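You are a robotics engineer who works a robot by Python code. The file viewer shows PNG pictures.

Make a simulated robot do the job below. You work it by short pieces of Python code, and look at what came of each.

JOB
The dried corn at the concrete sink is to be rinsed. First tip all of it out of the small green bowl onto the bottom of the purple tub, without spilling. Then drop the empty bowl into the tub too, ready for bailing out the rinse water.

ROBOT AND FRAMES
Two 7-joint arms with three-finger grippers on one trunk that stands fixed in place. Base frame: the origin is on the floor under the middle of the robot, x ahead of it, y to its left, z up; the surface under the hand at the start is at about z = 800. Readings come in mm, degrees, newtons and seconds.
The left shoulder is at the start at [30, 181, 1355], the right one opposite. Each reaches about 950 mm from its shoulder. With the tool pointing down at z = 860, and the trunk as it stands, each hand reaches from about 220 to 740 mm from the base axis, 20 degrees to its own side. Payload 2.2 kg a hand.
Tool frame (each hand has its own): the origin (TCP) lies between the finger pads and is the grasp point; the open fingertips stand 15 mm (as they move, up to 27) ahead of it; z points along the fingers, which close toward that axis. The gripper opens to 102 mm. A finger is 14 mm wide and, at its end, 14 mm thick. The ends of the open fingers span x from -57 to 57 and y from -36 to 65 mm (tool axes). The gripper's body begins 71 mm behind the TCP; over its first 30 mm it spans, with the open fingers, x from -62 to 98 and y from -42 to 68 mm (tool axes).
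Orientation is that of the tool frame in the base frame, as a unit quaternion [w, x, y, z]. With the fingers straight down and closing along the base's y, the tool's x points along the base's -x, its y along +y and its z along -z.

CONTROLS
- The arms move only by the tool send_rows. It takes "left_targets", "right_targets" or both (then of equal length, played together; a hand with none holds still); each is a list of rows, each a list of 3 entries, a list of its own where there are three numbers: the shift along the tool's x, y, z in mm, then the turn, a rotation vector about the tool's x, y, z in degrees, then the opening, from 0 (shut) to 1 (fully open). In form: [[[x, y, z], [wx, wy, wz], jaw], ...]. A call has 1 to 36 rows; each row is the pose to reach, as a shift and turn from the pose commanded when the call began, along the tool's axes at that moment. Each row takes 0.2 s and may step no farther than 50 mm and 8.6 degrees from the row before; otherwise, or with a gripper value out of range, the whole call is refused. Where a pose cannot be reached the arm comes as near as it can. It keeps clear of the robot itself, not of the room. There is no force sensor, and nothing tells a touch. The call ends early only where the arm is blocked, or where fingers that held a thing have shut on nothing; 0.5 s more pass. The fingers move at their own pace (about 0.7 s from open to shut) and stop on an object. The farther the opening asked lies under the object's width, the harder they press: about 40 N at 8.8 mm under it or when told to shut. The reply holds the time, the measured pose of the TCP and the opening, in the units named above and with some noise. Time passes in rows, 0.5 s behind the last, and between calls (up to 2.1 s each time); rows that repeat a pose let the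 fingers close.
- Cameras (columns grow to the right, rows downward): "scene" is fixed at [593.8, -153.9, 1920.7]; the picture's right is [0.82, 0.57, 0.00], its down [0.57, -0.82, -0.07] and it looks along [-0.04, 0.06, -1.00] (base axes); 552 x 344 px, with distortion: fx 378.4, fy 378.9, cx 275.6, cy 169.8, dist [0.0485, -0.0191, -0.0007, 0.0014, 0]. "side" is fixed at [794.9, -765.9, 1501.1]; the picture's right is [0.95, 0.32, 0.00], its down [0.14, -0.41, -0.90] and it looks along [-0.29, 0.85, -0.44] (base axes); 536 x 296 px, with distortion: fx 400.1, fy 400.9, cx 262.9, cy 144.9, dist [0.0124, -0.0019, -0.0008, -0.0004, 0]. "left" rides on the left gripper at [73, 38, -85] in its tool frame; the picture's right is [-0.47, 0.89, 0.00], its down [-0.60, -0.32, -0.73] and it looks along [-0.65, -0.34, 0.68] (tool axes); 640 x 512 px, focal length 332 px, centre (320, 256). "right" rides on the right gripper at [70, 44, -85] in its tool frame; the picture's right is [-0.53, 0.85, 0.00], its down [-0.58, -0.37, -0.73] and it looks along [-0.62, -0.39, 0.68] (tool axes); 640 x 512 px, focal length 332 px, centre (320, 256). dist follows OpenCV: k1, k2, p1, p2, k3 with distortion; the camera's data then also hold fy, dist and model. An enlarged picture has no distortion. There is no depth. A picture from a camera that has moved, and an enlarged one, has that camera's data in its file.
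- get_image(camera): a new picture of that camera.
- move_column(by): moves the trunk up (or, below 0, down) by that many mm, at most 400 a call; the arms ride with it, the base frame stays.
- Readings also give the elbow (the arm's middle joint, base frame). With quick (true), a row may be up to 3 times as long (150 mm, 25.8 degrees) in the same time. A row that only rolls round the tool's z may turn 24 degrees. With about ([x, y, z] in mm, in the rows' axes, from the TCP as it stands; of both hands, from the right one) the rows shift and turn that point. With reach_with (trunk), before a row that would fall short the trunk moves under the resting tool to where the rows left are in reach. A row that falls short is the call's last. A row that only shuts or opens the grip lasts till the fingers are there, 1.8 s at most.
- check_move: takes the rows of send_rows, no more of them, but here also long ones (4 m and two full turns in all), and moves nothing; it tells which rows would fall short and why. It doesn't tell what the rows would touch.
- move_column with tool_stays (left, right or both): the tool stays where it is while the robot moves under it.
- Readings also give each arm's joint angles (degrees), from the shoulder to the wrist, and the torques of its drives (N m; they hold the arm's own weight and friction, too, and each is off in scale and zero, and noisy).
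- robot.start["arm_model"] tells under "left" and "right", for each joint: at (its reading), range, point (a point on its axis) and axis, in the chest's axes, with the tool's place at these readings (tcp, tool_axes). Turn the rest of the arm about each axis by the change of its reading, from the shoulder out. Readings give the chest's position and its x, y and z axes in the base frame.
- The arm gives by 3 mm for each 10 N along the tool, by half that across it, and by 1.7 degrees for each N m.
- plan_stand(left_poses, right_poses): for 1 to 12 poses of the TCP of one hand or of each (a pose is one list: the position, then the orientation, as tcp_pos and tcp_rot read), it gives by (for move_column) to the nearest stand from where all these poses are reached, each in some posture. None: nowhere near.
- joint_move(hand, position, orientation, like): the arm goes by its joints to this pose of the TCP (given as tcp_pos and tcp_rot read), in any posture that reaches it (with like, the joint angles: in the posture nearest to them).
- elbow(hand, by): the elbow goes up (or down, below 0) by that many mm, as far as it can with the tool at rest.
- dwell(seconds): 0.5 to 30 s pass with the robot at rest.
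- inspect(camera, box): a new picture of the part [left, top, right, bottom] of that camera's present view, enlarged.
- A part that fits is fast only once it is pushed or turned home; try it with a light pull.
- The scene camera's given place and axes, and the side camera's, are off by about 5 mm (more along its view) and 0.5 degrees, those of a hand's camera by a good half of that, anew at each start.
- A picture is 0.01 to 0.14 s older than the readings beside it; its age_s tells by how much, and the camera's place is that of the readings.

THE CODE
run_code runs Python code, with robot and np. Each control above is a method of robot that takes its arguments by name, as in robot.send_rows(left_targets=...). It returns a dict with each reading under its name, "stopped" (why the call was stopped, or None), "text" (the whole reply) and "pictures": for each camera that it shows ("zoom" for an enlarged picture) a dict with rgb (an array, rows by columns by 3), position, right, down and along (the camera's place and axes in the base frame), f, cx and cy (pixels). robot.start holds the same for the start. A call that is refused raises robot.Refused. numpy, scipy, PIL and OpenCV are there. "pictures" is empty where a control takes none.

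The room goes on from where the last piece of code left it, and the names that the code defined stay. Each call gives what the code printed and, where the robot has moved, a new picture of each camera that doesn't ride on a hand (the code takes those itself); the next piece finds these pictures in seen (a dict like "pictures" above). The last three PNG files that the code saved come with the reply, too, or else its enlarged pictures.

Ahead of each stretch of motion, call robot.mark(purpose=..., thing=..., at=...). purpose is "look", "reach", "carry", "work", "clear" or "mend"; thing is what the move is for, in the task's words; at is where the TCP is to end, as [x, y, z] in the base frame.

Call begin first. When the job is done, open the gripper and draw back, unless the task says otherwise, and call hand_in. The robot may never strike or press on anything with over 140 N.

Request:
begin()

```text
The code runs in /workdir/runs/start0.
t: 0.0
left_tcp_pos: [484.2, 100.7, 1340.9]
left_tcp_rot: [-0.001, 0.0, 1.0, 0.0]
left_gripper_width: 99.9
left_joint angles: [-18.2, 18.1, 4.4, 101.0, -21.2, 64.5, 28.7]
left_joint torques: [-4.15, -16.56, -15.03, -10.66, 0.02, 0.02, 0.14]
left_elbow: [191.0, 246.4, 1686.1]
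right_tcp_pos: [515.2, -284.9, 1299.4]
right_tcp_rot: [-0.001, 0.0, 1.0, 0.0]
right_gripper_width: 99.4
right_joint angles: [4.4, 7.5, 24.9, 84.4, -22.5, 63.3, 5.8]
right_joint torques: [-6.62, -13.34, -11.8, -4.8, 0.06, 0.06, 0.14]
right_elbow: [184.4, -304.5, 1653.8]
trunk travel left (down, up): [-439.0, 101.0]
chest position: [4.5, -0.6, 1354.3]
chest axes: [[1.0, -0.0002, -0.0029], [0.0002, 1.0, 0.0005], [0.0029, -0.0005, 1.0]]
at 0 s; pictures: scene, side
```

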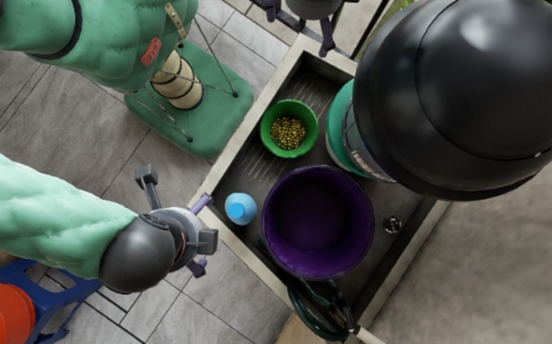

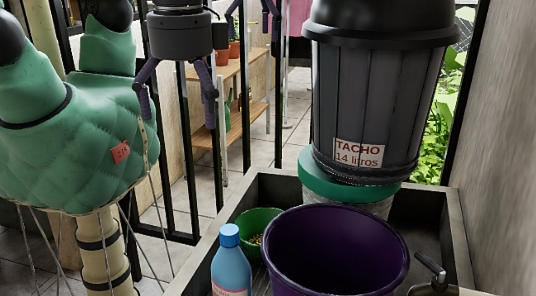

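```python
from PIL import Image
import json
print(robot.start.keys())
print(robot.start['arm_model'])
def save(p,name,scale=1):
    im=Image.fromarray(p['rgb'])
    if scale!=1: im=im.resize((int(im.width*scale),int(im.height*scale)),Image.LANCZOS)
    im.save(name)
z1=robot.inspect(camera='scene',box=[200,70,420,300])['pictures']['zoom']
z2=robot.inspect(camera='side',box=[180,140,460,296])['pictures']['zoom']
print({k:v for k,v in z1.items() if k!='rgb'},z1['rgb'].shape)
print({k:v for k,v in z2.items() if k!='rgb'},z2['rgb'].shape)
save(z1,'z1.png');save(z2,'z2.png')
```

```text
dict_keys(['stopped', 'text', 't', 'left_tcp_pos', 'left_tcp_rot', 'left_gripper_width', 'left_joint angles', 'left_joint torques', 'left_elbow', 'right_tcp_pos', 'right_tcp_rot', 'right_gripper_width', 'right_joint angles', 'right_joint torques', 'right_elbow', 'trunk travel left (down, up)', 'chest position', 'chest axes', 'pictures', 'arm_model'])
{'left': {'at': [-18.24, 18.11, 4.38, 101.0, -21.19, 64.51, 28.75], 'range': [[-129.0, 129.0], [-84.0, 118.0], [-26.0, 95.0], [2.0, 147.0], [-164.0, 164.0], [-115.0, 115.0], [-172.0, 172.0]], 'point': [[26.5, 124.5, -156.0], [26.1, 182.0, 1.3], [80.8, 226.0, 174.8], [181.7, 249.0, 335.4], [289.3, 205.7, 320.4], [475.8, 103.5, 220.2], [476.1, 103.5, 150.2]], 'axis': [[-0.0027, 0.3434, 0.9392], [0.3139, 0.892, -0.3253], [0.3139, 0.892, -0.3253], [0.3139, 0.892, -0.3253], [-0.7934, 0.4346, 0.4262], [0.4812, 0.8766, 0.0018], [-0.0048, 0.0006, 1.0]], 'slides': [False, False, False, False, False, False, False], 'tcp': [476.9, 103.4, -8.3], 'tool_axes': [[-1.0, 0.0003, -0.0048], [0.0003, 1.0, -0.0006], [0.0048, -0.0006, -1.0]]}, 'right': {'at': [4.37, 7.51, 24.91, 84.4, -22.47, 63.34, 5.84], 'range': [[-129.0, 129.0], [-84.0, 118.0], [-26.0, 95.0], [2.0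, 147.0], [-164.0, 164.0], [-115.0, 115.0], [-172.0, 172.0]], 'point': [[26.5, -123.2, -155.9], [26.1, -180.5, 1.5], [50.0, -245.8, 175.3], [181.7, -302.4, 301.6], [297.3, -305.2, 283.9], [506.7, -283.9, 179.4], [507.0, -283.9, 109.4]], 'axis': [[0.0027, 0.3424, -0.9396], [0.0751, 0.9368, 0.3416], [0.0751, 0.9368, 0.3416], [0.0751, 0.9368, 0.3416], [0.8911, 0.0907, -0.4446], [-0.1016, 0.9948, -0.0009], [0.0047, -0.0004, -1.0]], 'slides': [False, False, False, False, False, False, False], 'tcp': [507.7, -284.0, -49.1], 'tool_axes': [[-1.0, 0.0002, -0.0047], [0.0002, 1.0, -0.0004], [0.0047, -0.0004, -1.0]]}}
{'position': array([ 593.8, -153.9, 1920.7]), 'right': array([0.8211, 0.5708, 0.    ]), 'down': array([ 0.5694, -0.8192, -0.0687]), 'along': array([-0.0392,  0.0564, -0.9976]), 'f': 573.7, 'cx': 224.6, 'cy': 150.3, 'age_s': 0.037} (347, 552, 3)
{'position': array([ 794.9, -765.9, 1501.1]), 'right': array([0.947 , 0.3212, 0.    ]), 'down': array([ 0.1399, -0.4124, -0.9002]), 'along': array([-0.2892,  0.8525, -0.4355]), 'f': 755.3, 'cx': 160.5, 'cy': 9.1, 'age_s': 0.024} (294, 536, 3)
at 0 s; pictures: z1.png, z2.png
```

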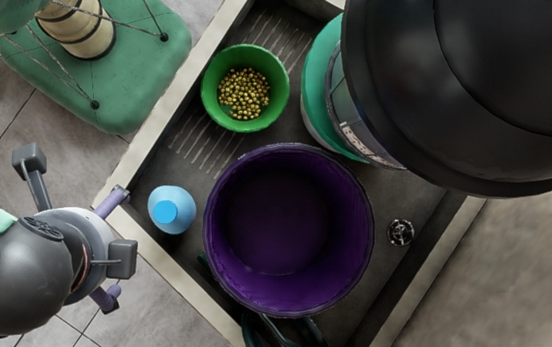

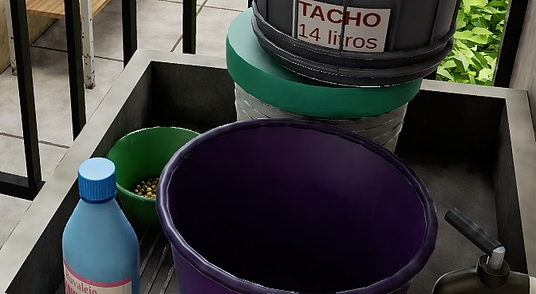

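```python
l0=robot.get_image(camera='left')['pictures']['left']
r0=robot.get_image(camera='right')['pictures']['right']
for p in (l0,r0): print({k:v for k,v in p.items() if k!='rgb'})
save(l0,'l0.png',1.5);save(r0,'r0.png',1.5)
```

```text
{'position': array([ 412.3,  139.1, 1425.6]), 'right': array([ 0.4662,  0.8847, -0.001 ]), 'down': array([ 0.6053, -0.3181,  0.7296]), 'along': array([ 0.6452, -0.3407, -0.6839]), 'f': 331.6, 'cx': 320.0, 'cy': 256.0, 'age_s': 0.047}
{'position': array([ 444.8, -241.6, 1384.3]), 'right': array([0.5346, 0.8451, 0.0009]), 'down': array([ 0.5773, -0.3659,  0.7299]), 'along': array([ 0.6172, -0.3896, -0.6836]), 'f': 331.6, 'cx': 320.0, 'cy': 256.0, 'age_s': 0.037}
at 0 s; pictures: l0.png, r0.png
```

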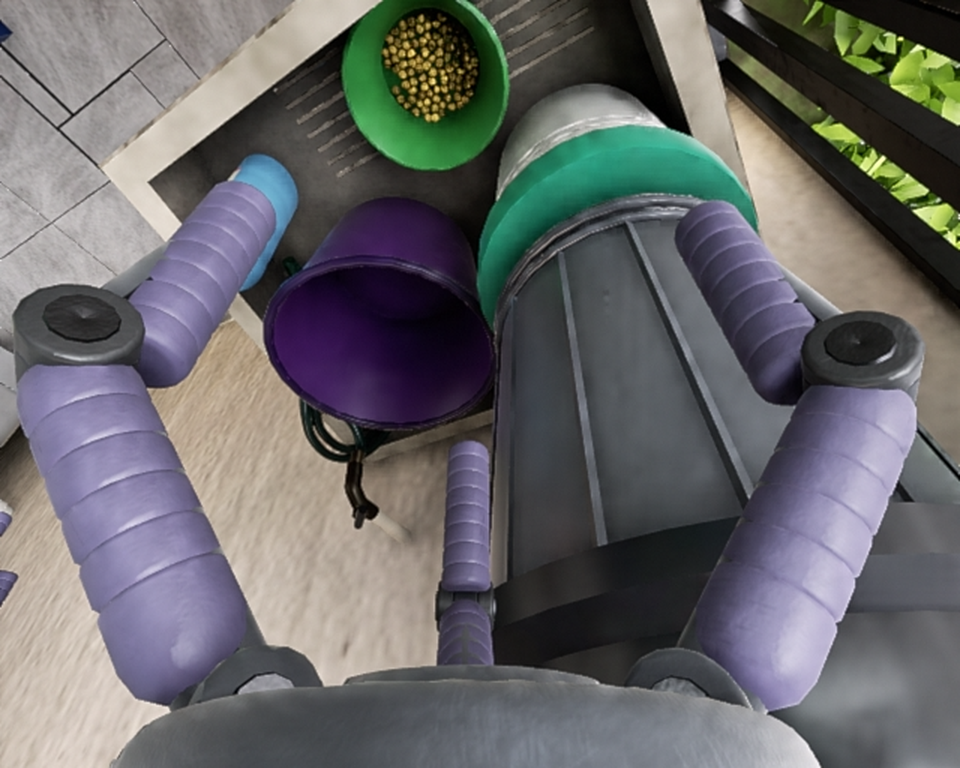

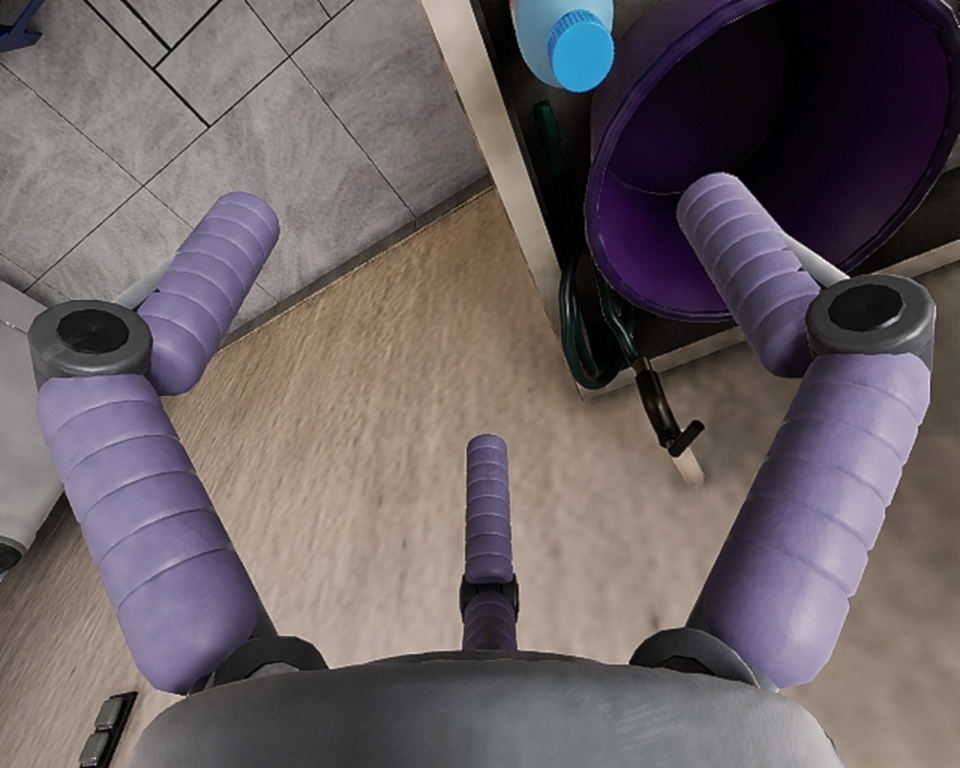

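```python
zb1=robot.inspect(camera='scene',box=[235,94,345,163])['pictures']['zoom']
zb2=robot.inspect(camera='side',box=[210,198,330,268])['pictures']['zoom']
zb3=robot.inspect(camera='left',box=[205,0,365,128])['pictures']['zoom']
for p in (zb1,zb2,zb3): print({k:v for k,v in p.items() if k!='rgb'},p['rgb'].shape)
save(zb1,'a.png',2);save(zb2,'b.png',2);save(zb3,'c.png',1.5)
```

```text
{'position': array([ 593.8, -153.9, 1920.7]), 'right': array([0.8211, 0.5708, 0.    ]), 'down': array([ 0.5694, -0.8192, -0.0687]), 'along': array([-0.0392,  0.0564, -0.9976]), 'f': 1901.4, 'cx': 203.9, 'cy': 380.0, 'age_s': 0.037} (347, 552, 3)
{'position': array([ 794.9, -765.9, 1501.1]), 'right': array([0.947 , 0.3212, 0.    ]), 'down': array([ 0.1399, -0.4124, -0.9002]), 'along': array([-0.2892,  0.8525, -0.4355]), 'f': 1682.6, 'cx': 238.0, 'cy': -223.0, 'age_s': 0.024} (294, 536, 3)
{'position': array([ 412.3,  139.1, 1425.6]), 'right': array([ 0.4662,  0.8847, -0.001 ]), 'down': array([ 0.6053, -0.3181,  0.7296]), 'along': array([ 0.6452, -0.3407, -0.6839]), 'f': 1326.3, 'cx': 460.0, 'cy': 1024.0, 'age_s': 0.047} (512, 640, 3)
at 0 s; pictures: a.png, b.png, c.png
```

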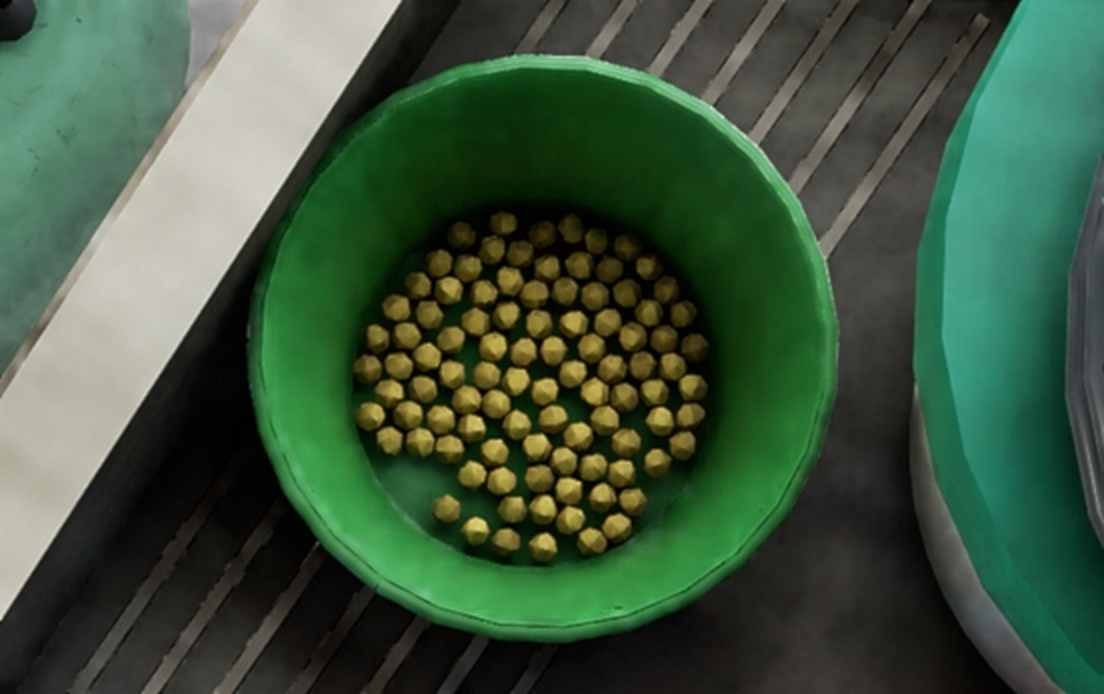

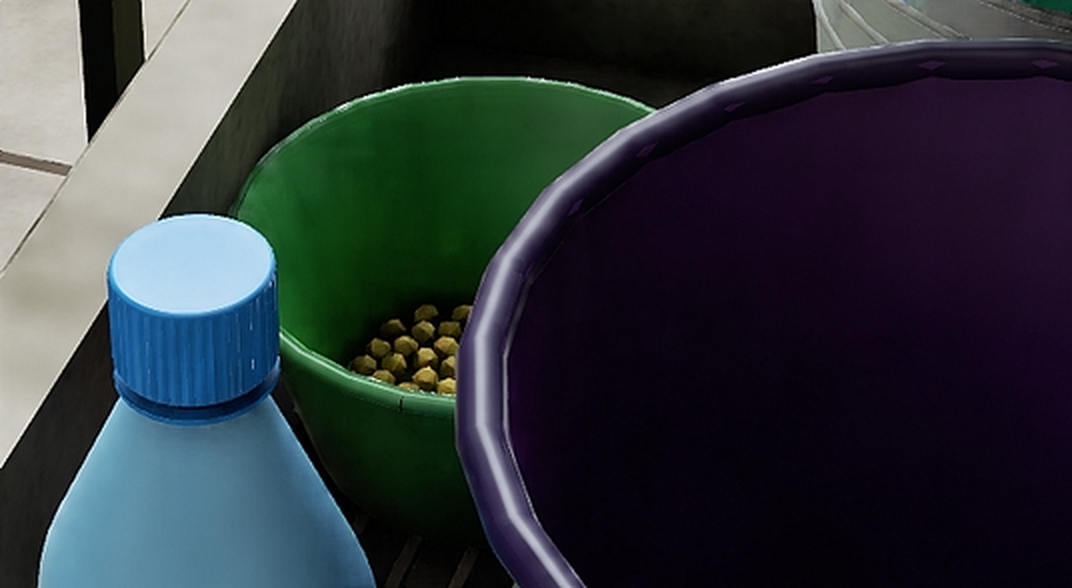

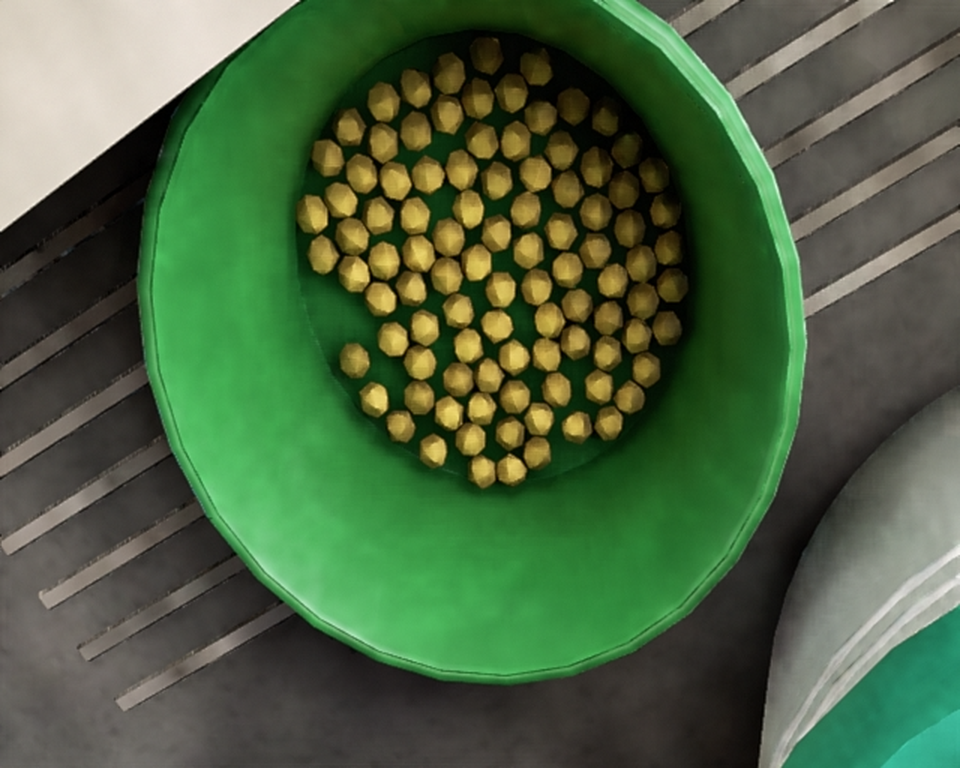

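```python
from scipy.optimize import least_squares
from scipy.spatial.transform import Rotation as Rot, Slerp
def ray(p,u,v):
    d=np.array(p['right'])*(u-p['cx'])/p['f']+np.array(p['down'])*(v-p['cy'])/p['f']+np.array(p['along'])
    return np.array(p['position']),d/np.linalg.norm(d)
def onz(p,u,v,z):
    o,d=ray(p,u,v); return o+d*(z-o[2])/d[2]
def proj(p,X):
    X=np.atleast_2d(X)-np.array(p['position'])
    zz=X@np.array(p['along'])
    return np.stack([p['cx']+p['f']*(X@np.array(p['right']))/zz,p['cy']+p['f']*(X@np.array(p['down']))/zz],1)
def tri(obs):
    A=np.zeros((3,3));b=np.zeros(3);rs=[]
    for p,u,v in obs:
        o,d=ray(p,u,v);M=np.eye(3)-np.outer(d,d);A+=M;b+=M@o;rs.append((o,M))
    X=np.linalg.solve(A,b)
    return X.round(1),[round(float(np.linalg.norm(M@(X-o))),1) for o,M in rs]
def fitcirc(obs,x0):
    def res(x):
        r=[]
        for p,pts,s in obs:
            for u,v in pts:
                P=onz(p,u/s,v/s,x[2]); r.append(np.hypot(P[0]-x[0],P[1]-x[1])-x[3])
        return np.array(r)
    s=least_squares(res,x0); return s.x.round(1),s.fun.round(1)
o1=(zb1,[(548,55),(700,98),(803,207),(838,340),(790,516),(660,621),(540,642),(380,595),(275,470),(249,350),(290,215),(400,91)],2)
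o2=(zb2,[(480,77),(380,92),(290,134),(240,190),(600,89),(650,107),(300,360),(400,402)],2)
o3=(zb3,[(139,280),(160,160),(165,420),(240,565),(370,657),(520,685),(680,622),(775,490),(806,340),(770,170),(700,62)],1.5)
print(fitcirc([o1,o2,o3],[520,20,880,80]))
print(fitcirc([o1,o3],[520,20,880,80]))
print(fitcirc([o2,o3],[520,20,880,80]))
f1=(zb1,[(352,390),(372,470),(420,528),(535,566),(640,530),(700,450),(712,380),(540,208)],2)
f3=(zb3,[(296,230),(312,330),(365,420),(500,490),(610,452),(675,370),(690,260),(480,32)],1.5)
print(fitcirc([f1,f3],[520,20,800,50]))
print(tri([(zb1,446/2,509/2),(zb3,354/1.5,361/1.5)]))
print(tri([(zb1,542/2,547/2),(zb3,433/1.5,452/1.5)]))
print(tri([(zb1,370/2,416/2),(zb3,312/1.5,214/1.5)]))
zt1=robot.inspect(camera='scene',box=[215,155,425,287])['pictures']['zoom']
zt2=robot.inspect(camera='side',box=[250,195,430,296])['pictures']['zoom']
zt3=robot.inspect(camera='left',box=[140,115,365,295])['pictures']['zoom']
save(zt1,'a.png',2);save(zt2,'b.png',2);save(zt3,'c.png',1.5)
```

```text
(array([525.4,  19. , 873. ,  81.7]), array([ 7.2,  4.3,  0. , -4.1, -6.1, -6.3, -5.3, -1.1,  2.5,  5.2,  5.3,
        8.7, -2.7, -5.9, -8.4, -9.7,  2.3,  3.9, -3.6,  0.6, -0. , -1.9,
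        0.9,  4.7,  4.6,  5. ,  3.9,  1.4, -0. , -2. , -3.5]))
(array([522.1,  19.8, 891.3,  80.4]), array([ 1.1, -0.2, -1.9, -3. , -1.7, -0.4,  0.2,  2.5,  3. ,  3.2,  1. ,
        2.7, -3.7, -4.6, -3.5, -0. ,  0.3,  1.7,  2.4,  1.5,  1.2, -0.2,
       -1.6]))
(array([531.5,  16.8, 874.4,  81.1]), array([-0.2, -1.4, -2.7, -3.7,  2.2,  2.5, -1.6,  0.3,  2.5,  2.6,  0.9,
        1.7, -0.7, -1.4, -1.6, -1.6, -0.2,  0.9,  1.4]))
(array([521.6,  19.6, 828.4,  52.2]), array([ 3.6,  3.4,  2.6,  0.1, -2.2, -3.6, -3.7,  0.3, -4. , -3.4, -1.5,
        2.5,  2.8,  3.5,  2. , -2.6]))
(array([521.3, -24.4, 829.5]), [3.3, 3.3])
(array([550.1, -17.7, 830.5]), [3.2, 3.2])
(array([488. , -14.6, 829.2]), [3.6, 3.6])
at 0 s; pictures: a.png, b.png, c.png
```

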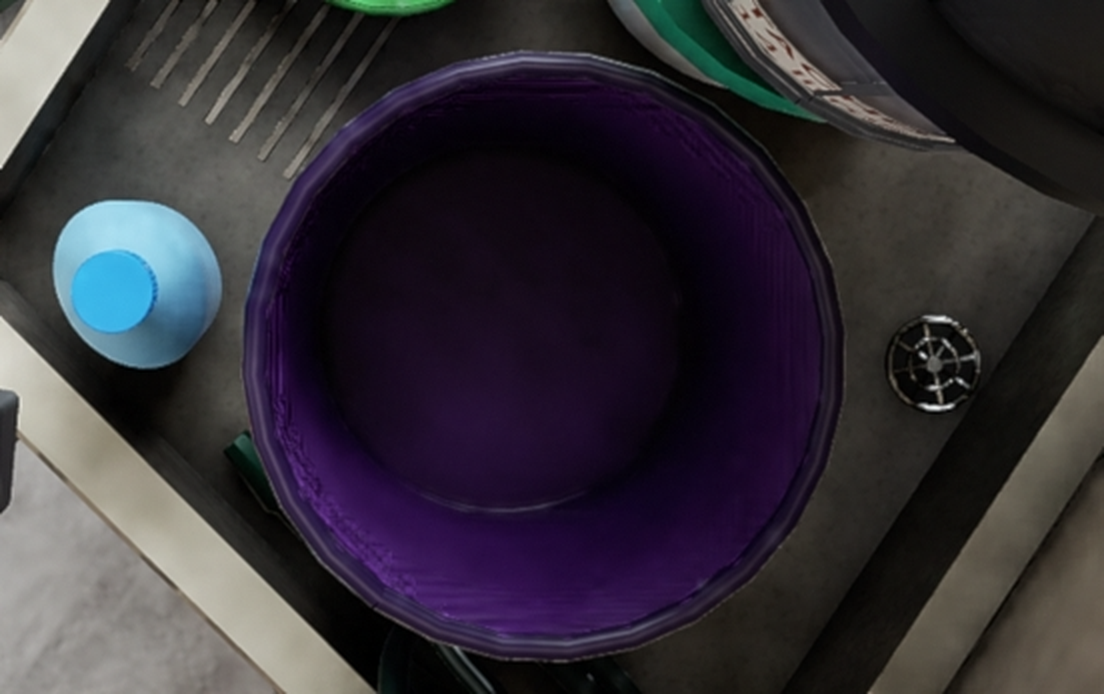

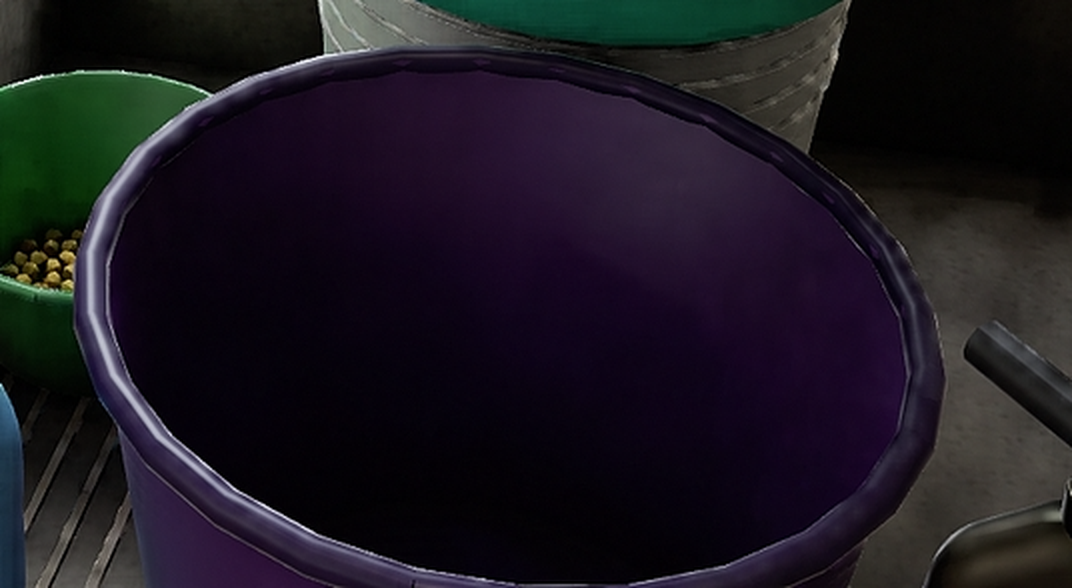

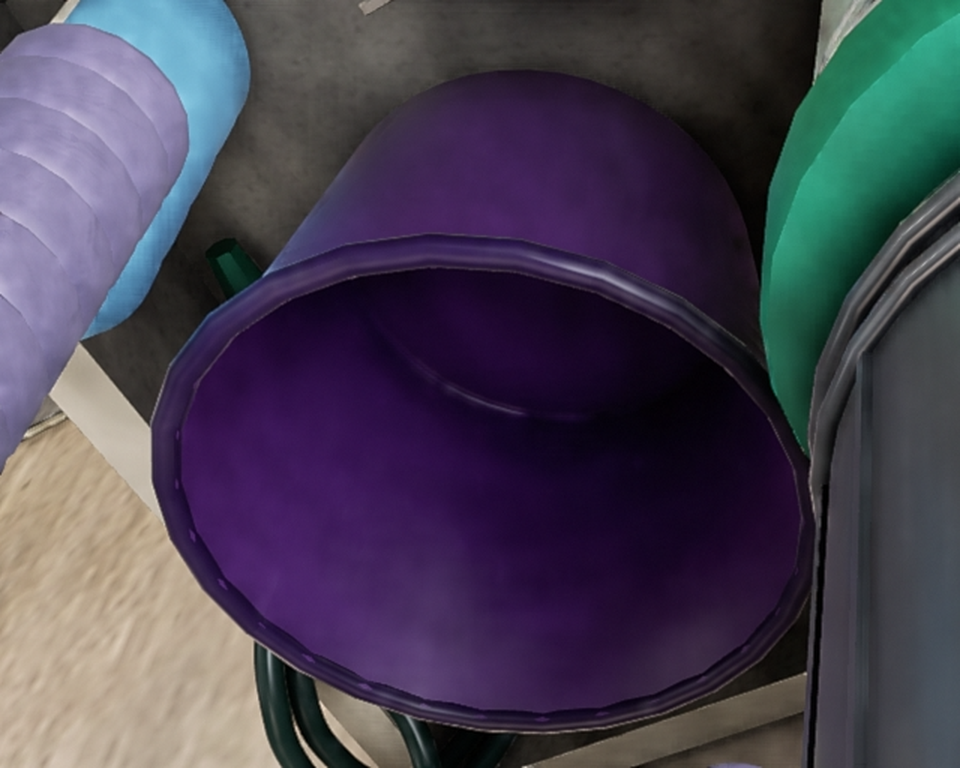

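```python
t1=(zt1,[(530,51),(680,84),(790,185),(845,340),(800,520),(690,622),(550,661),(400,622),(285,510),(243,350),(275,215),(380,100)],2)
t2=(zt2,[(440,45),(300,60),(170,120),(90,215),(75,320),(600,58),(750,120),(880,215),(944,380),(900,510),(130,450),(260,545)],2)
t3=(zt3,[(450,234),(300,262),(190,340),(151,450),(190,580),(300,675),(450,727),(600,728),(740,672),(810,570),(770,390),(620,265)],1.5)
for c in ([t1,t2,t3],[t1,t3],[t2,t3],[t1,t2]): print(fitcirc(c,[700,-150,1000,140]))
tf1=(zt1,[(325,330),(370,455),(500,514),(600,490),(680,330),(500,143),(630,200)],2)
tf3=(zt3,[(380,335),(440,388),(520,414),(600,417)],1.5)
print('floor',fitcirc([tf1,tf3],[700,-150,800,100]))
print('bottle top',tri([(zt1,112/2,291/2),(zb2,192/2,264/2),(r0,581/1.5,57/1.5)]))
zs=robot.inspect(camera='scene',box=[150,0,552,344])['pictures']['zoom']
zd=robot.inspect(camera='side',box=[130,0,536,296])['pictures']['zoom']
save(zs,'a.png',2.4);save(zd,'b.png',2.4)
```

```text
(array([ 720.8, -150.3, 1000.1,  138.6]), array([ 7.1,  4.5, -0.8, -4.3, -7.4, -8.9, -6.8, -4.2, -0.1,  3.6,  6.7,
        7.4, -3.1, -4.5, -7.5, -7.6, -5.4,  4. ,  3.4,  7.5,  6.9,  9.1,
        0.3,  1. ,  0.4, -0.6, -0.7, -0.4,  3.7,  4.8,  3.3,  0.7, -2.3,
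       -6.1, -5.3,  1.4]))
(array([ 712.7, -147.1, 1010.1,  135.8]), array([ 1.5,  1.4, -0.4,  0.2,  0.5, -0. ,  1.1,  0.9,  1.1,  0.9,  1.5,
        1. ,  0.9, -1.6, -3.1, -4.1, -0.6,  0.9,  0.8,  0.1, -0.7, -3.2,
       -2.2,  3.2]))
(array([ 724.8, -152.3,  999.4,  139.4]), array([ 0. , -0.5, -3.4, -4.5, -3.7,  5.5,  2.9,  4.9,  2.2,  3.6, -0. ,
       -1.2,  3.5,  2.3,  1.5,  0.4,  2.5,  1.9, -0.8, -3.6, -5.7, -7.7,
       -4.2,  4. ]))
(array([ 721.1, -145.6,  994.9,  139.9]), array([ 2.7, -0.7, -5.7, -7.6, -7.8, -6.9, -3.2, -0.1,  3.3,  5.2,  6.3,
        4.7, -1.2, -2.5, -5.8, -6.7, -5.2,  5.6,  4.4,  7.7,  6. ,  7.7,
       -0.2, -0.2]))
floor (array([ 711.4, -147.8,  821.5,   99.4]), array([-1.7,  0.6,  0.4,  1.8, -3.1,  2.4, -0.3, -1.3,  0.8, -0.8,  1.2]))
bottle top (array([ 543.9, -232.9, 1048.6]), [5.8, 5.4, 2.3])
at 0 s; pictures: a.png, b.png
```

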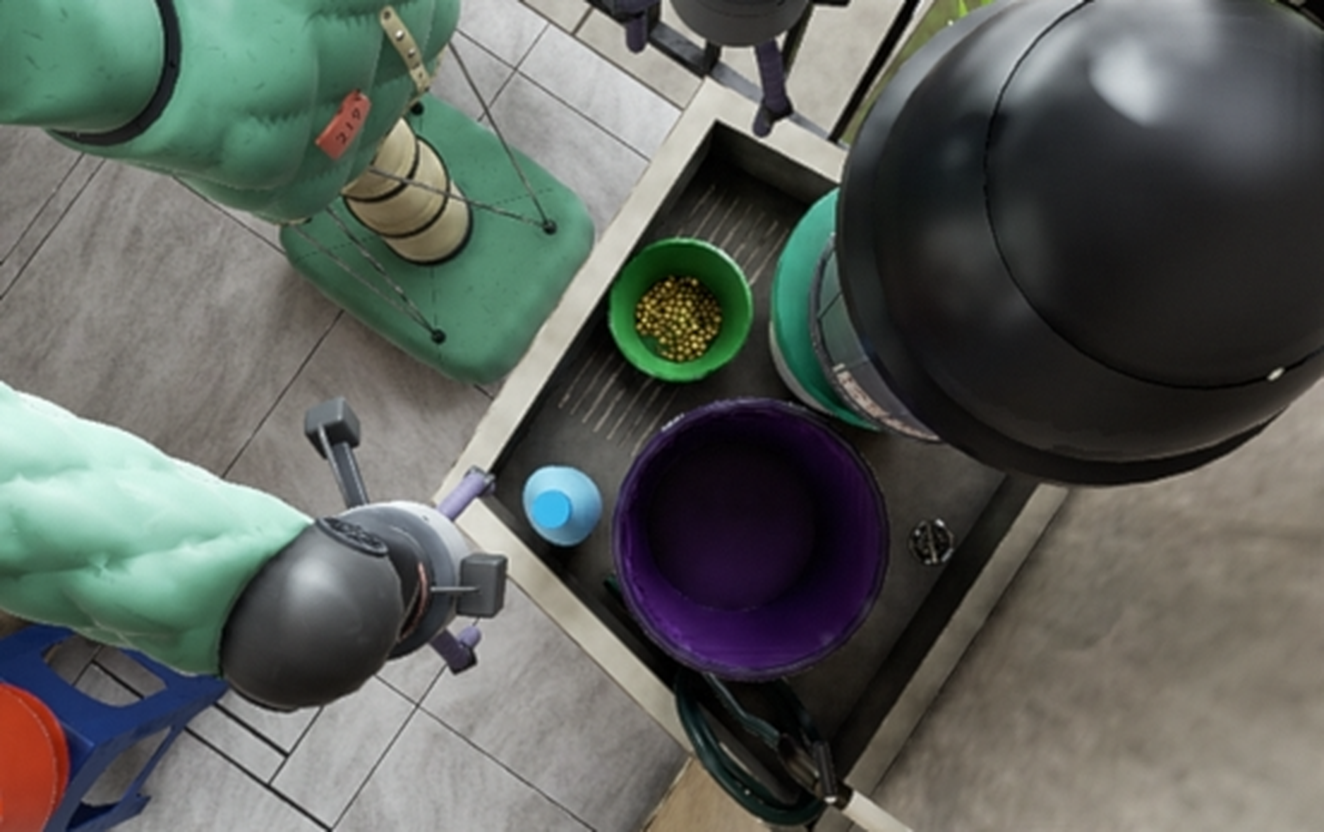

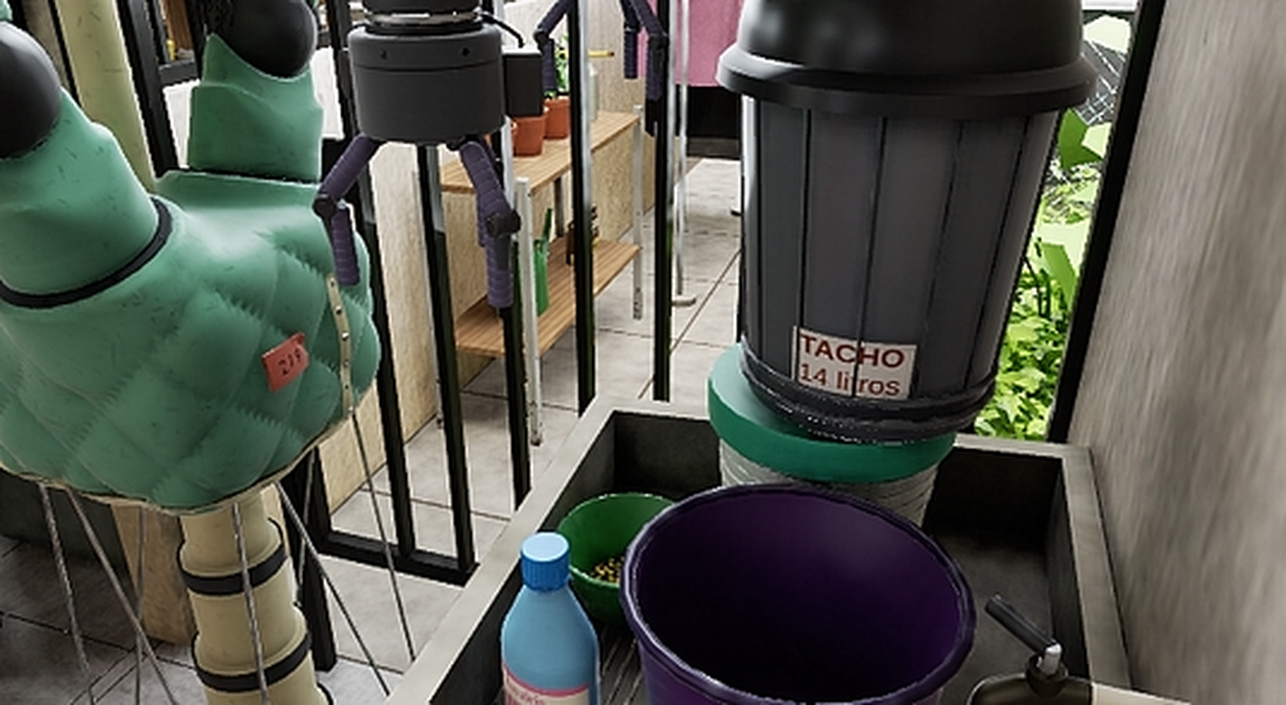

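```python
print('inner FL corner',tri([(zs,718/2.4,120/2.4),(zd,610/2.4,409/2.4)]))
print('outer FL corner',tri([(zs,707/2.4,77/2.4),(zd,594/2.4,397/2.4)]))
for a,b in [((287,178),(120,708)),((262,160),(83,658)),((233,141),(45,605)),((208,123),(3,550))]:
    print('rib',tri([(zt1,a[0]/2,a[1]/2),(zb3,b[0]/1.5,b[1]/1.5)]))
za=robot.inspect(camera='side',box=[125,0,285,130])['pictures']['zoom']
zb=robot.inspect(camera='scene',box=[80,155,240,295])['pictures']['zoom']
zc=robot.inspect(camera='right',box=[320,0,640,256])['pictures']['zoom']
save(za,'a.png',2.4);save(zb,'b.png',2.4);save(zc,'c.png',1.5)
```

```text
inner FL corner (array([435.9, 218.4, 904.3]), [4.3, 4.3])
outer FL corner (array([397.8, 256.6, 894.8]), [6.4, 6.4])
rib (array([ 569.3, -146.1,  819.1]), [3.0, 3.0])
rib (array([ 552.2, -146. ,  818.9]), [2.8, 2.8])
rib (array([ 533.9, -146.2,  818.8]), [3.7, 3.7])
rib (array([ 516.5, -146.2,  818.7]), [3.2, 3.2])
at 0 s; pictures: a.png, b.png, c.png
```

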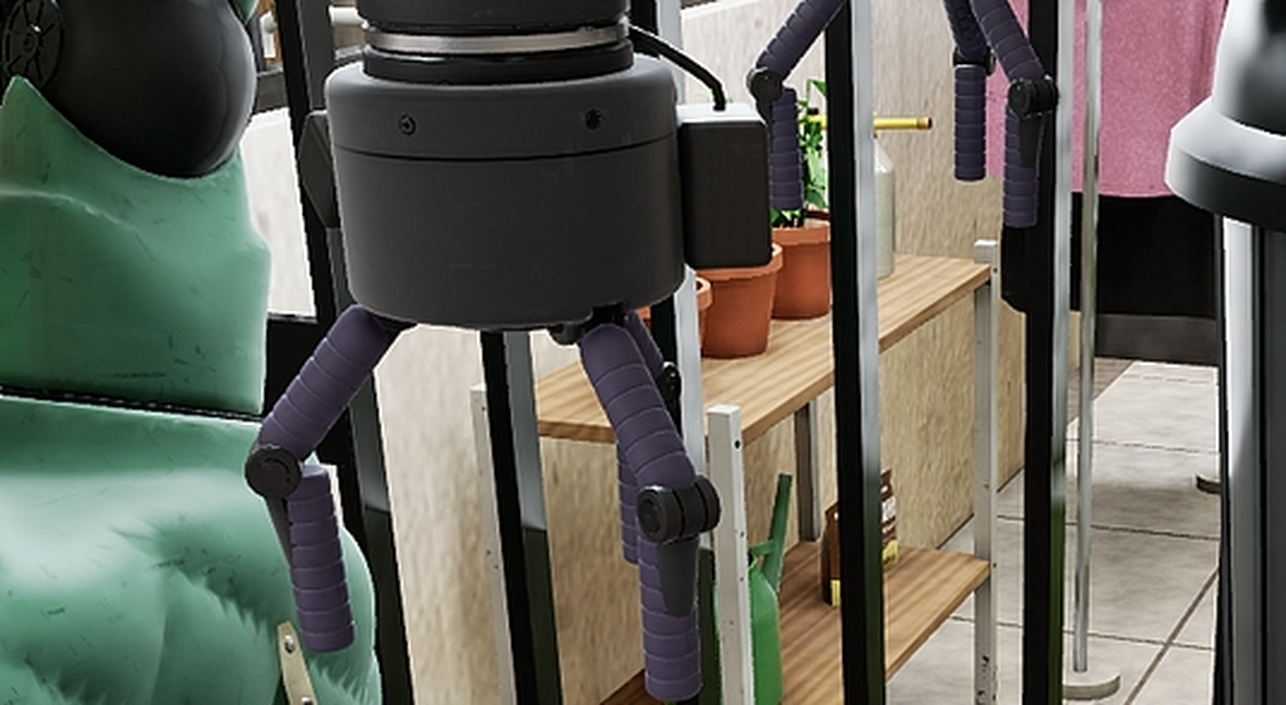

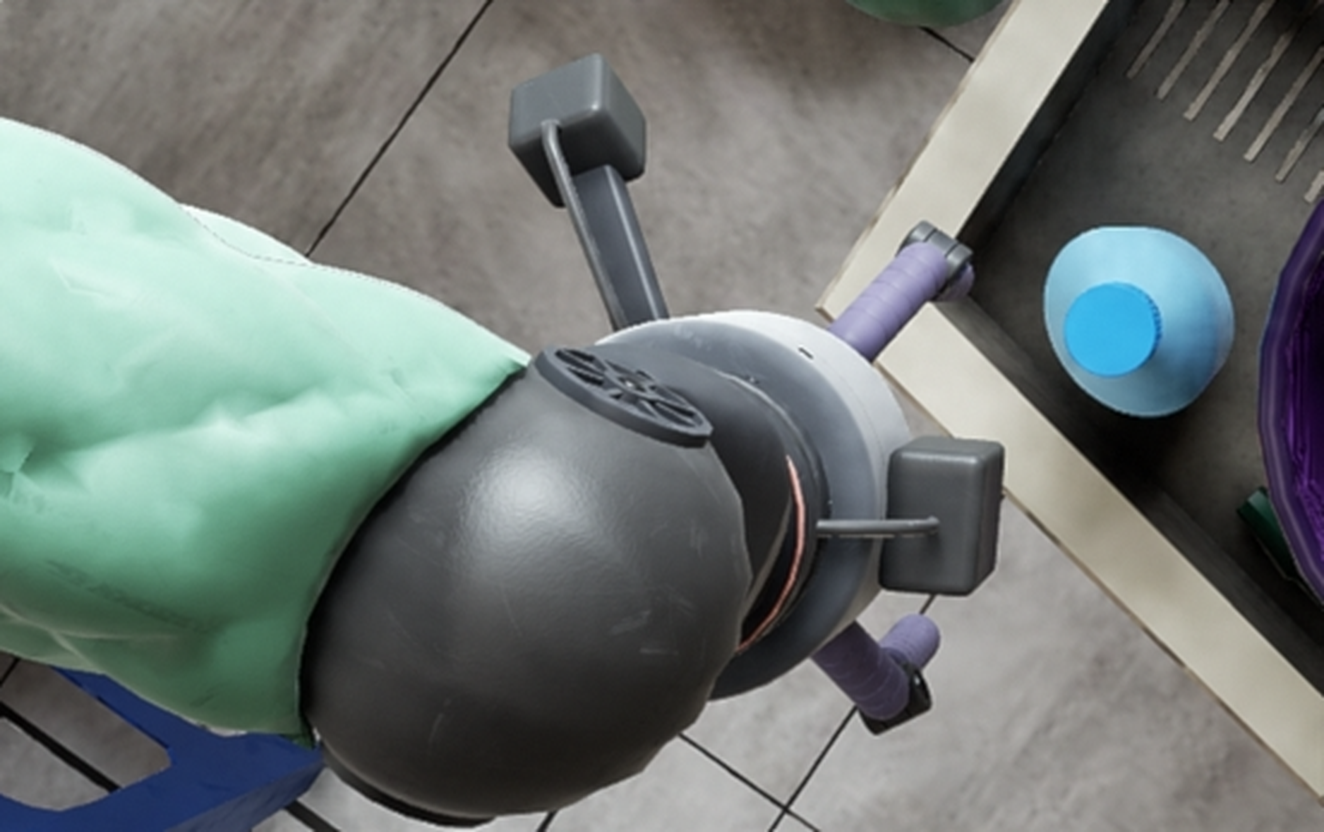

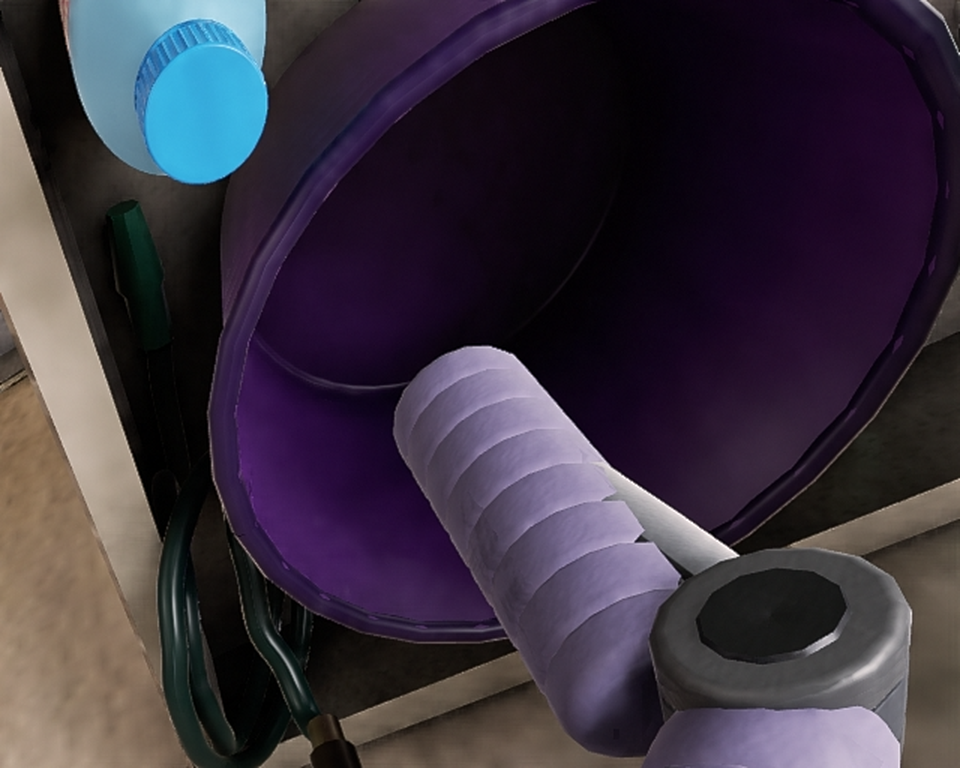

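```python
camid={}
for p in (z1,zb1,zt1,zs,zb): camid[id(p)]=0
for p in (z2,zb2,zt2,zd,za): camid[id(p)]=1
for p in (l0,zb3,zt3): camid[id(p)]=2
for p in (r0,zc): camid[id(p)]=3
def corr(p,c):
    B=np.stack([p['right'],p['down'],p['along']],1)
    B2=B@Rot.from_rotvec(np.radians(c[3:6])).as_matrix()
    q=dict(p);q['position']=np.array(p['position'])+B@c[:3];q['right'],q['down'],q['along']=B2.T
    return q
pts=[ [(zb1,446/2,509/2),(zb3,354/1.5,361/1.5)],[(zb1,542/2,547/2),(zb3,433/1.5,452/1.5)],[(zb1,370/2,416/2),(zb3,312/1.5,214/1.5)],
 [(zt1,112/2,291/2),(zb2,192/2,264/2),(zc,206/1.5,113/1.5)],
 [(zs,718/2.4,120/2.4),(zd,610/2.4,409/2.4)],[(zs,707/2.4,77/2.4),(zd,594/2.4,397/2.4)],
 [(zb,816/2.4,307/2.4),(l0,102/1.5,165/1.5)],
 [(zt1,236/2,442/2),(zt3,222/1.5,246/1.5),(zc,123/1.5,208/1.5)]]
for a,b in [((287,178),(120,708)),((262,160),(83,658)),((233,141),(45,605)),((208,123),(3,550))]:
    pts.append([(zt1,a[0]/2,a[1]/2),(zb3,b[0]/1.5,b[1]/1.5)])
t4=(zc,[(208,410),(225,320),(270,225),(350,125),(450,40),(220,500),(265,575),(350,630),(450,644),(780,515),(880,430),(945,315)],1.5)
circs=[[o1,o2,o3],[t1,t2,t3,t4],[f1,f3]]
known=[(za,327/2.4,643/2.4,[515.2-49.5,-284.9-28.6,1284.4]),(za,673/2.4,692/2.4,[515.2+49.5,-284.9-28.6,1284.4]),
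 (za,787/2.4,207/2.4,[484.2-49.5,100.7-28.6,1325.9]),(za,1020/2.4,225/2.4,[484.2+49.5,100.7-28.6,1325.9]),(za,970/2.4,179/2.4,[484.2,100.7+57.2,1325.9])]
def unpack(x):
    return x[:24].reshape(4,6),x[24:24+3*len(pts)].reshape(-1,3),x[24+3*len(pts):].reshape(-1,4)
def res(x):
    C,P,K=unpack(x);r=[]
    cache={}
    def cc(p):
        if id(p) not in cache: cache[id(p)]=corr(p,C[camid[id(p)]])
        return cache[id(p)]
    sig=np.array([[4,4,7,.4,.4,.4]]*2+[[2,2,3,.25,.25,.25]]*2)
    r+=list((C/sig).ravel())
    def d(p,u,v,X,s):
        q=cc(p);zz=(X-q['position'])@q['along']
        return list((proj(q,X)[0]-[u,v])*zz/q['f']/s)
    for ob,X in zip(pts,P):
        for p,u,v in ob: r+=d(p,u,v,X,1.0)
    for p,u,v,X in known: r+=d(p,u,v,np.array(X),2.0)
    for ob,k in zip(circs,K):
        for p,pp,s in ob:
            for u,v in pp:
                Q=onz(cc(p),u/s,v/s,k[2]); r.append((np.hypot(Q[0]-k[0],Q[1]-k[1])-k[3])/1.5)
    return np.array(r)
x0=np.concatenate([np.zeros(24),np.concatenate([tri(o)[0] for o in pts]),[525,19,885,80,717,-149,1005,137,522,19,825,52]])
s=least_squares(res,x0)
C,P,K=unpack(s.x)
np.set_printoptions(suppress=True,linewidth=150)
print(C.round(2));print(P.round(1));print(K.round(1));print(np.abs(s.fun).max(),s.cost)
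```

```text
[[-2.34  3.45 -0.16 -0.18  0.45 -0.02]
 [-2.3   0.17  6.6   0.11 -0.11  0.46]
 [ 0.54  1.09 -2.99  0.24  0.28 -0.25]
 [ 1.1   0.26  1.15 -0.17 -0.04 -0.12]]
[[ 526.2  -25.8  808.1]
 [ 556.   -18.8  808.7]
 [ 492.   -15.8  807.4]
 [ 545.6 -234.6 1053.5]
 [ 439.7  211.2  911.7]
 [ 402.   249.1  902.5]
 [ 424.4 -314.6  903.2]
 [ 634.9 -284.7  810.5]
 [ 575.4 -149.7  802.2]
 [ 557.9 -149.6  802.2]
 [ 539.2 -149.7  802.3]
 [ 521.3 -149.8  802.3]]
[[ 527.6   19.3  875.    81.9]
 [ 721.  -150.2  999.8  138.7]
 [ 526.6   19.4  806.7   53.5]]
2.485568029020309 41.38593441684946
at 0 s; pictures: none, as the robot has not moved
```

```python
import cv2
def CC(p,i=None): return corr(p,C[camid[id(p)] if i is None else i])
zsC,zdC,l0C,r0C=CC(zs),CC(zd),CC(l0),CC(r0)
fl=[(zsC,[(837,230),(860,330),(920,410),(1000,468),(1100,487),(1200,462),(1280,415),(850,140)],2.4),(zdC,[(717,80),(760,101),(850,114),(950,118),(1050,112),(1093,92)],2.4)]
print('bin flange',fitcirc(fl,[770,80,1350,150]))
gl=[(zsC,[(771,300),(782,360),(820,400),(875,430),(785,245),(830,190)],2.4),(zdC,[(709,385),(730,415),(790,440),(850,450),(738,345)],2.4)]
print('green lid top',fitcirc(gl,[740,90,1030,130]))
print('tap top',tri([(zdC,993/2.4,603/2.4),(r0C,675/1.5,452/1.5)]),tri([(zdC,993/2.4,603/2.4),(r0C,698/1.5,425/1.5)]))
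print('sink back outer left', onz(zdC,1088/2.4,446/2.4,903))
def circle(c,n=72):
    a=np.linspace(0,2*np.pi,n);return np.stack([c[0]+c[3]*np.cos(a),c[1]+c[3]*np.sin(a),np.full(n,c[2])],1)
def draw(p,curves,name,s=2):
    im=cv2.resize(p['rgb'],None,fx=s,fy=s,interpolation=cv2.INTER_CUBIC).copy()
    for cv in curves:
        ok=((cv-p['position'])@p['along'])>20
        uv=(proj(p,cv[ok])*s).round().astype(np.int32)
        cv2.polylines(im,[uv],False,(255,0,0),1)
    Image.fromarray(im).save(name)
cs=[circle(k) for k in K]+[circle(fitcirc(fl,[770,80,1350,150])[0]),circle(fitcirc(gl,[740,90,1030,130])[0]),circle([721,-150,804,101])]
draw(zsC,cs,'a.png',2.4);draw(zdC,cs,'b.png',2.4);draw(l0C,cs,'c.png',1.5)
```

```text
bin flange (array([ 741.6,  130.3, 1342.4,  161.3]), array([ 0.1, -0.4, -2.1,  1.3,  1.1, -1. ,  3.7,  1.9, -2.2,  1.6, -0.1, -1.1,  1. , -3.8]))
green lid top (array([ 709.7,  120.2, 1038.1,  126.8]), array([ 1.8,  4.3, -1.3,  0.1,  0.6,  3.7, -3.3, -1.4, -2.6,  1.2, -3. ]))
tap top (array([ 849.8, -289.5, 1125.6]), [0.8, 0.8]) (array([ 852.8, -263.4, 1104.3]), [1.4, 1.4])
sink back outer left [992.93645017 313.54274205 903.        ]
at 0 s; pictures: a.png, b.png, c.png
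```

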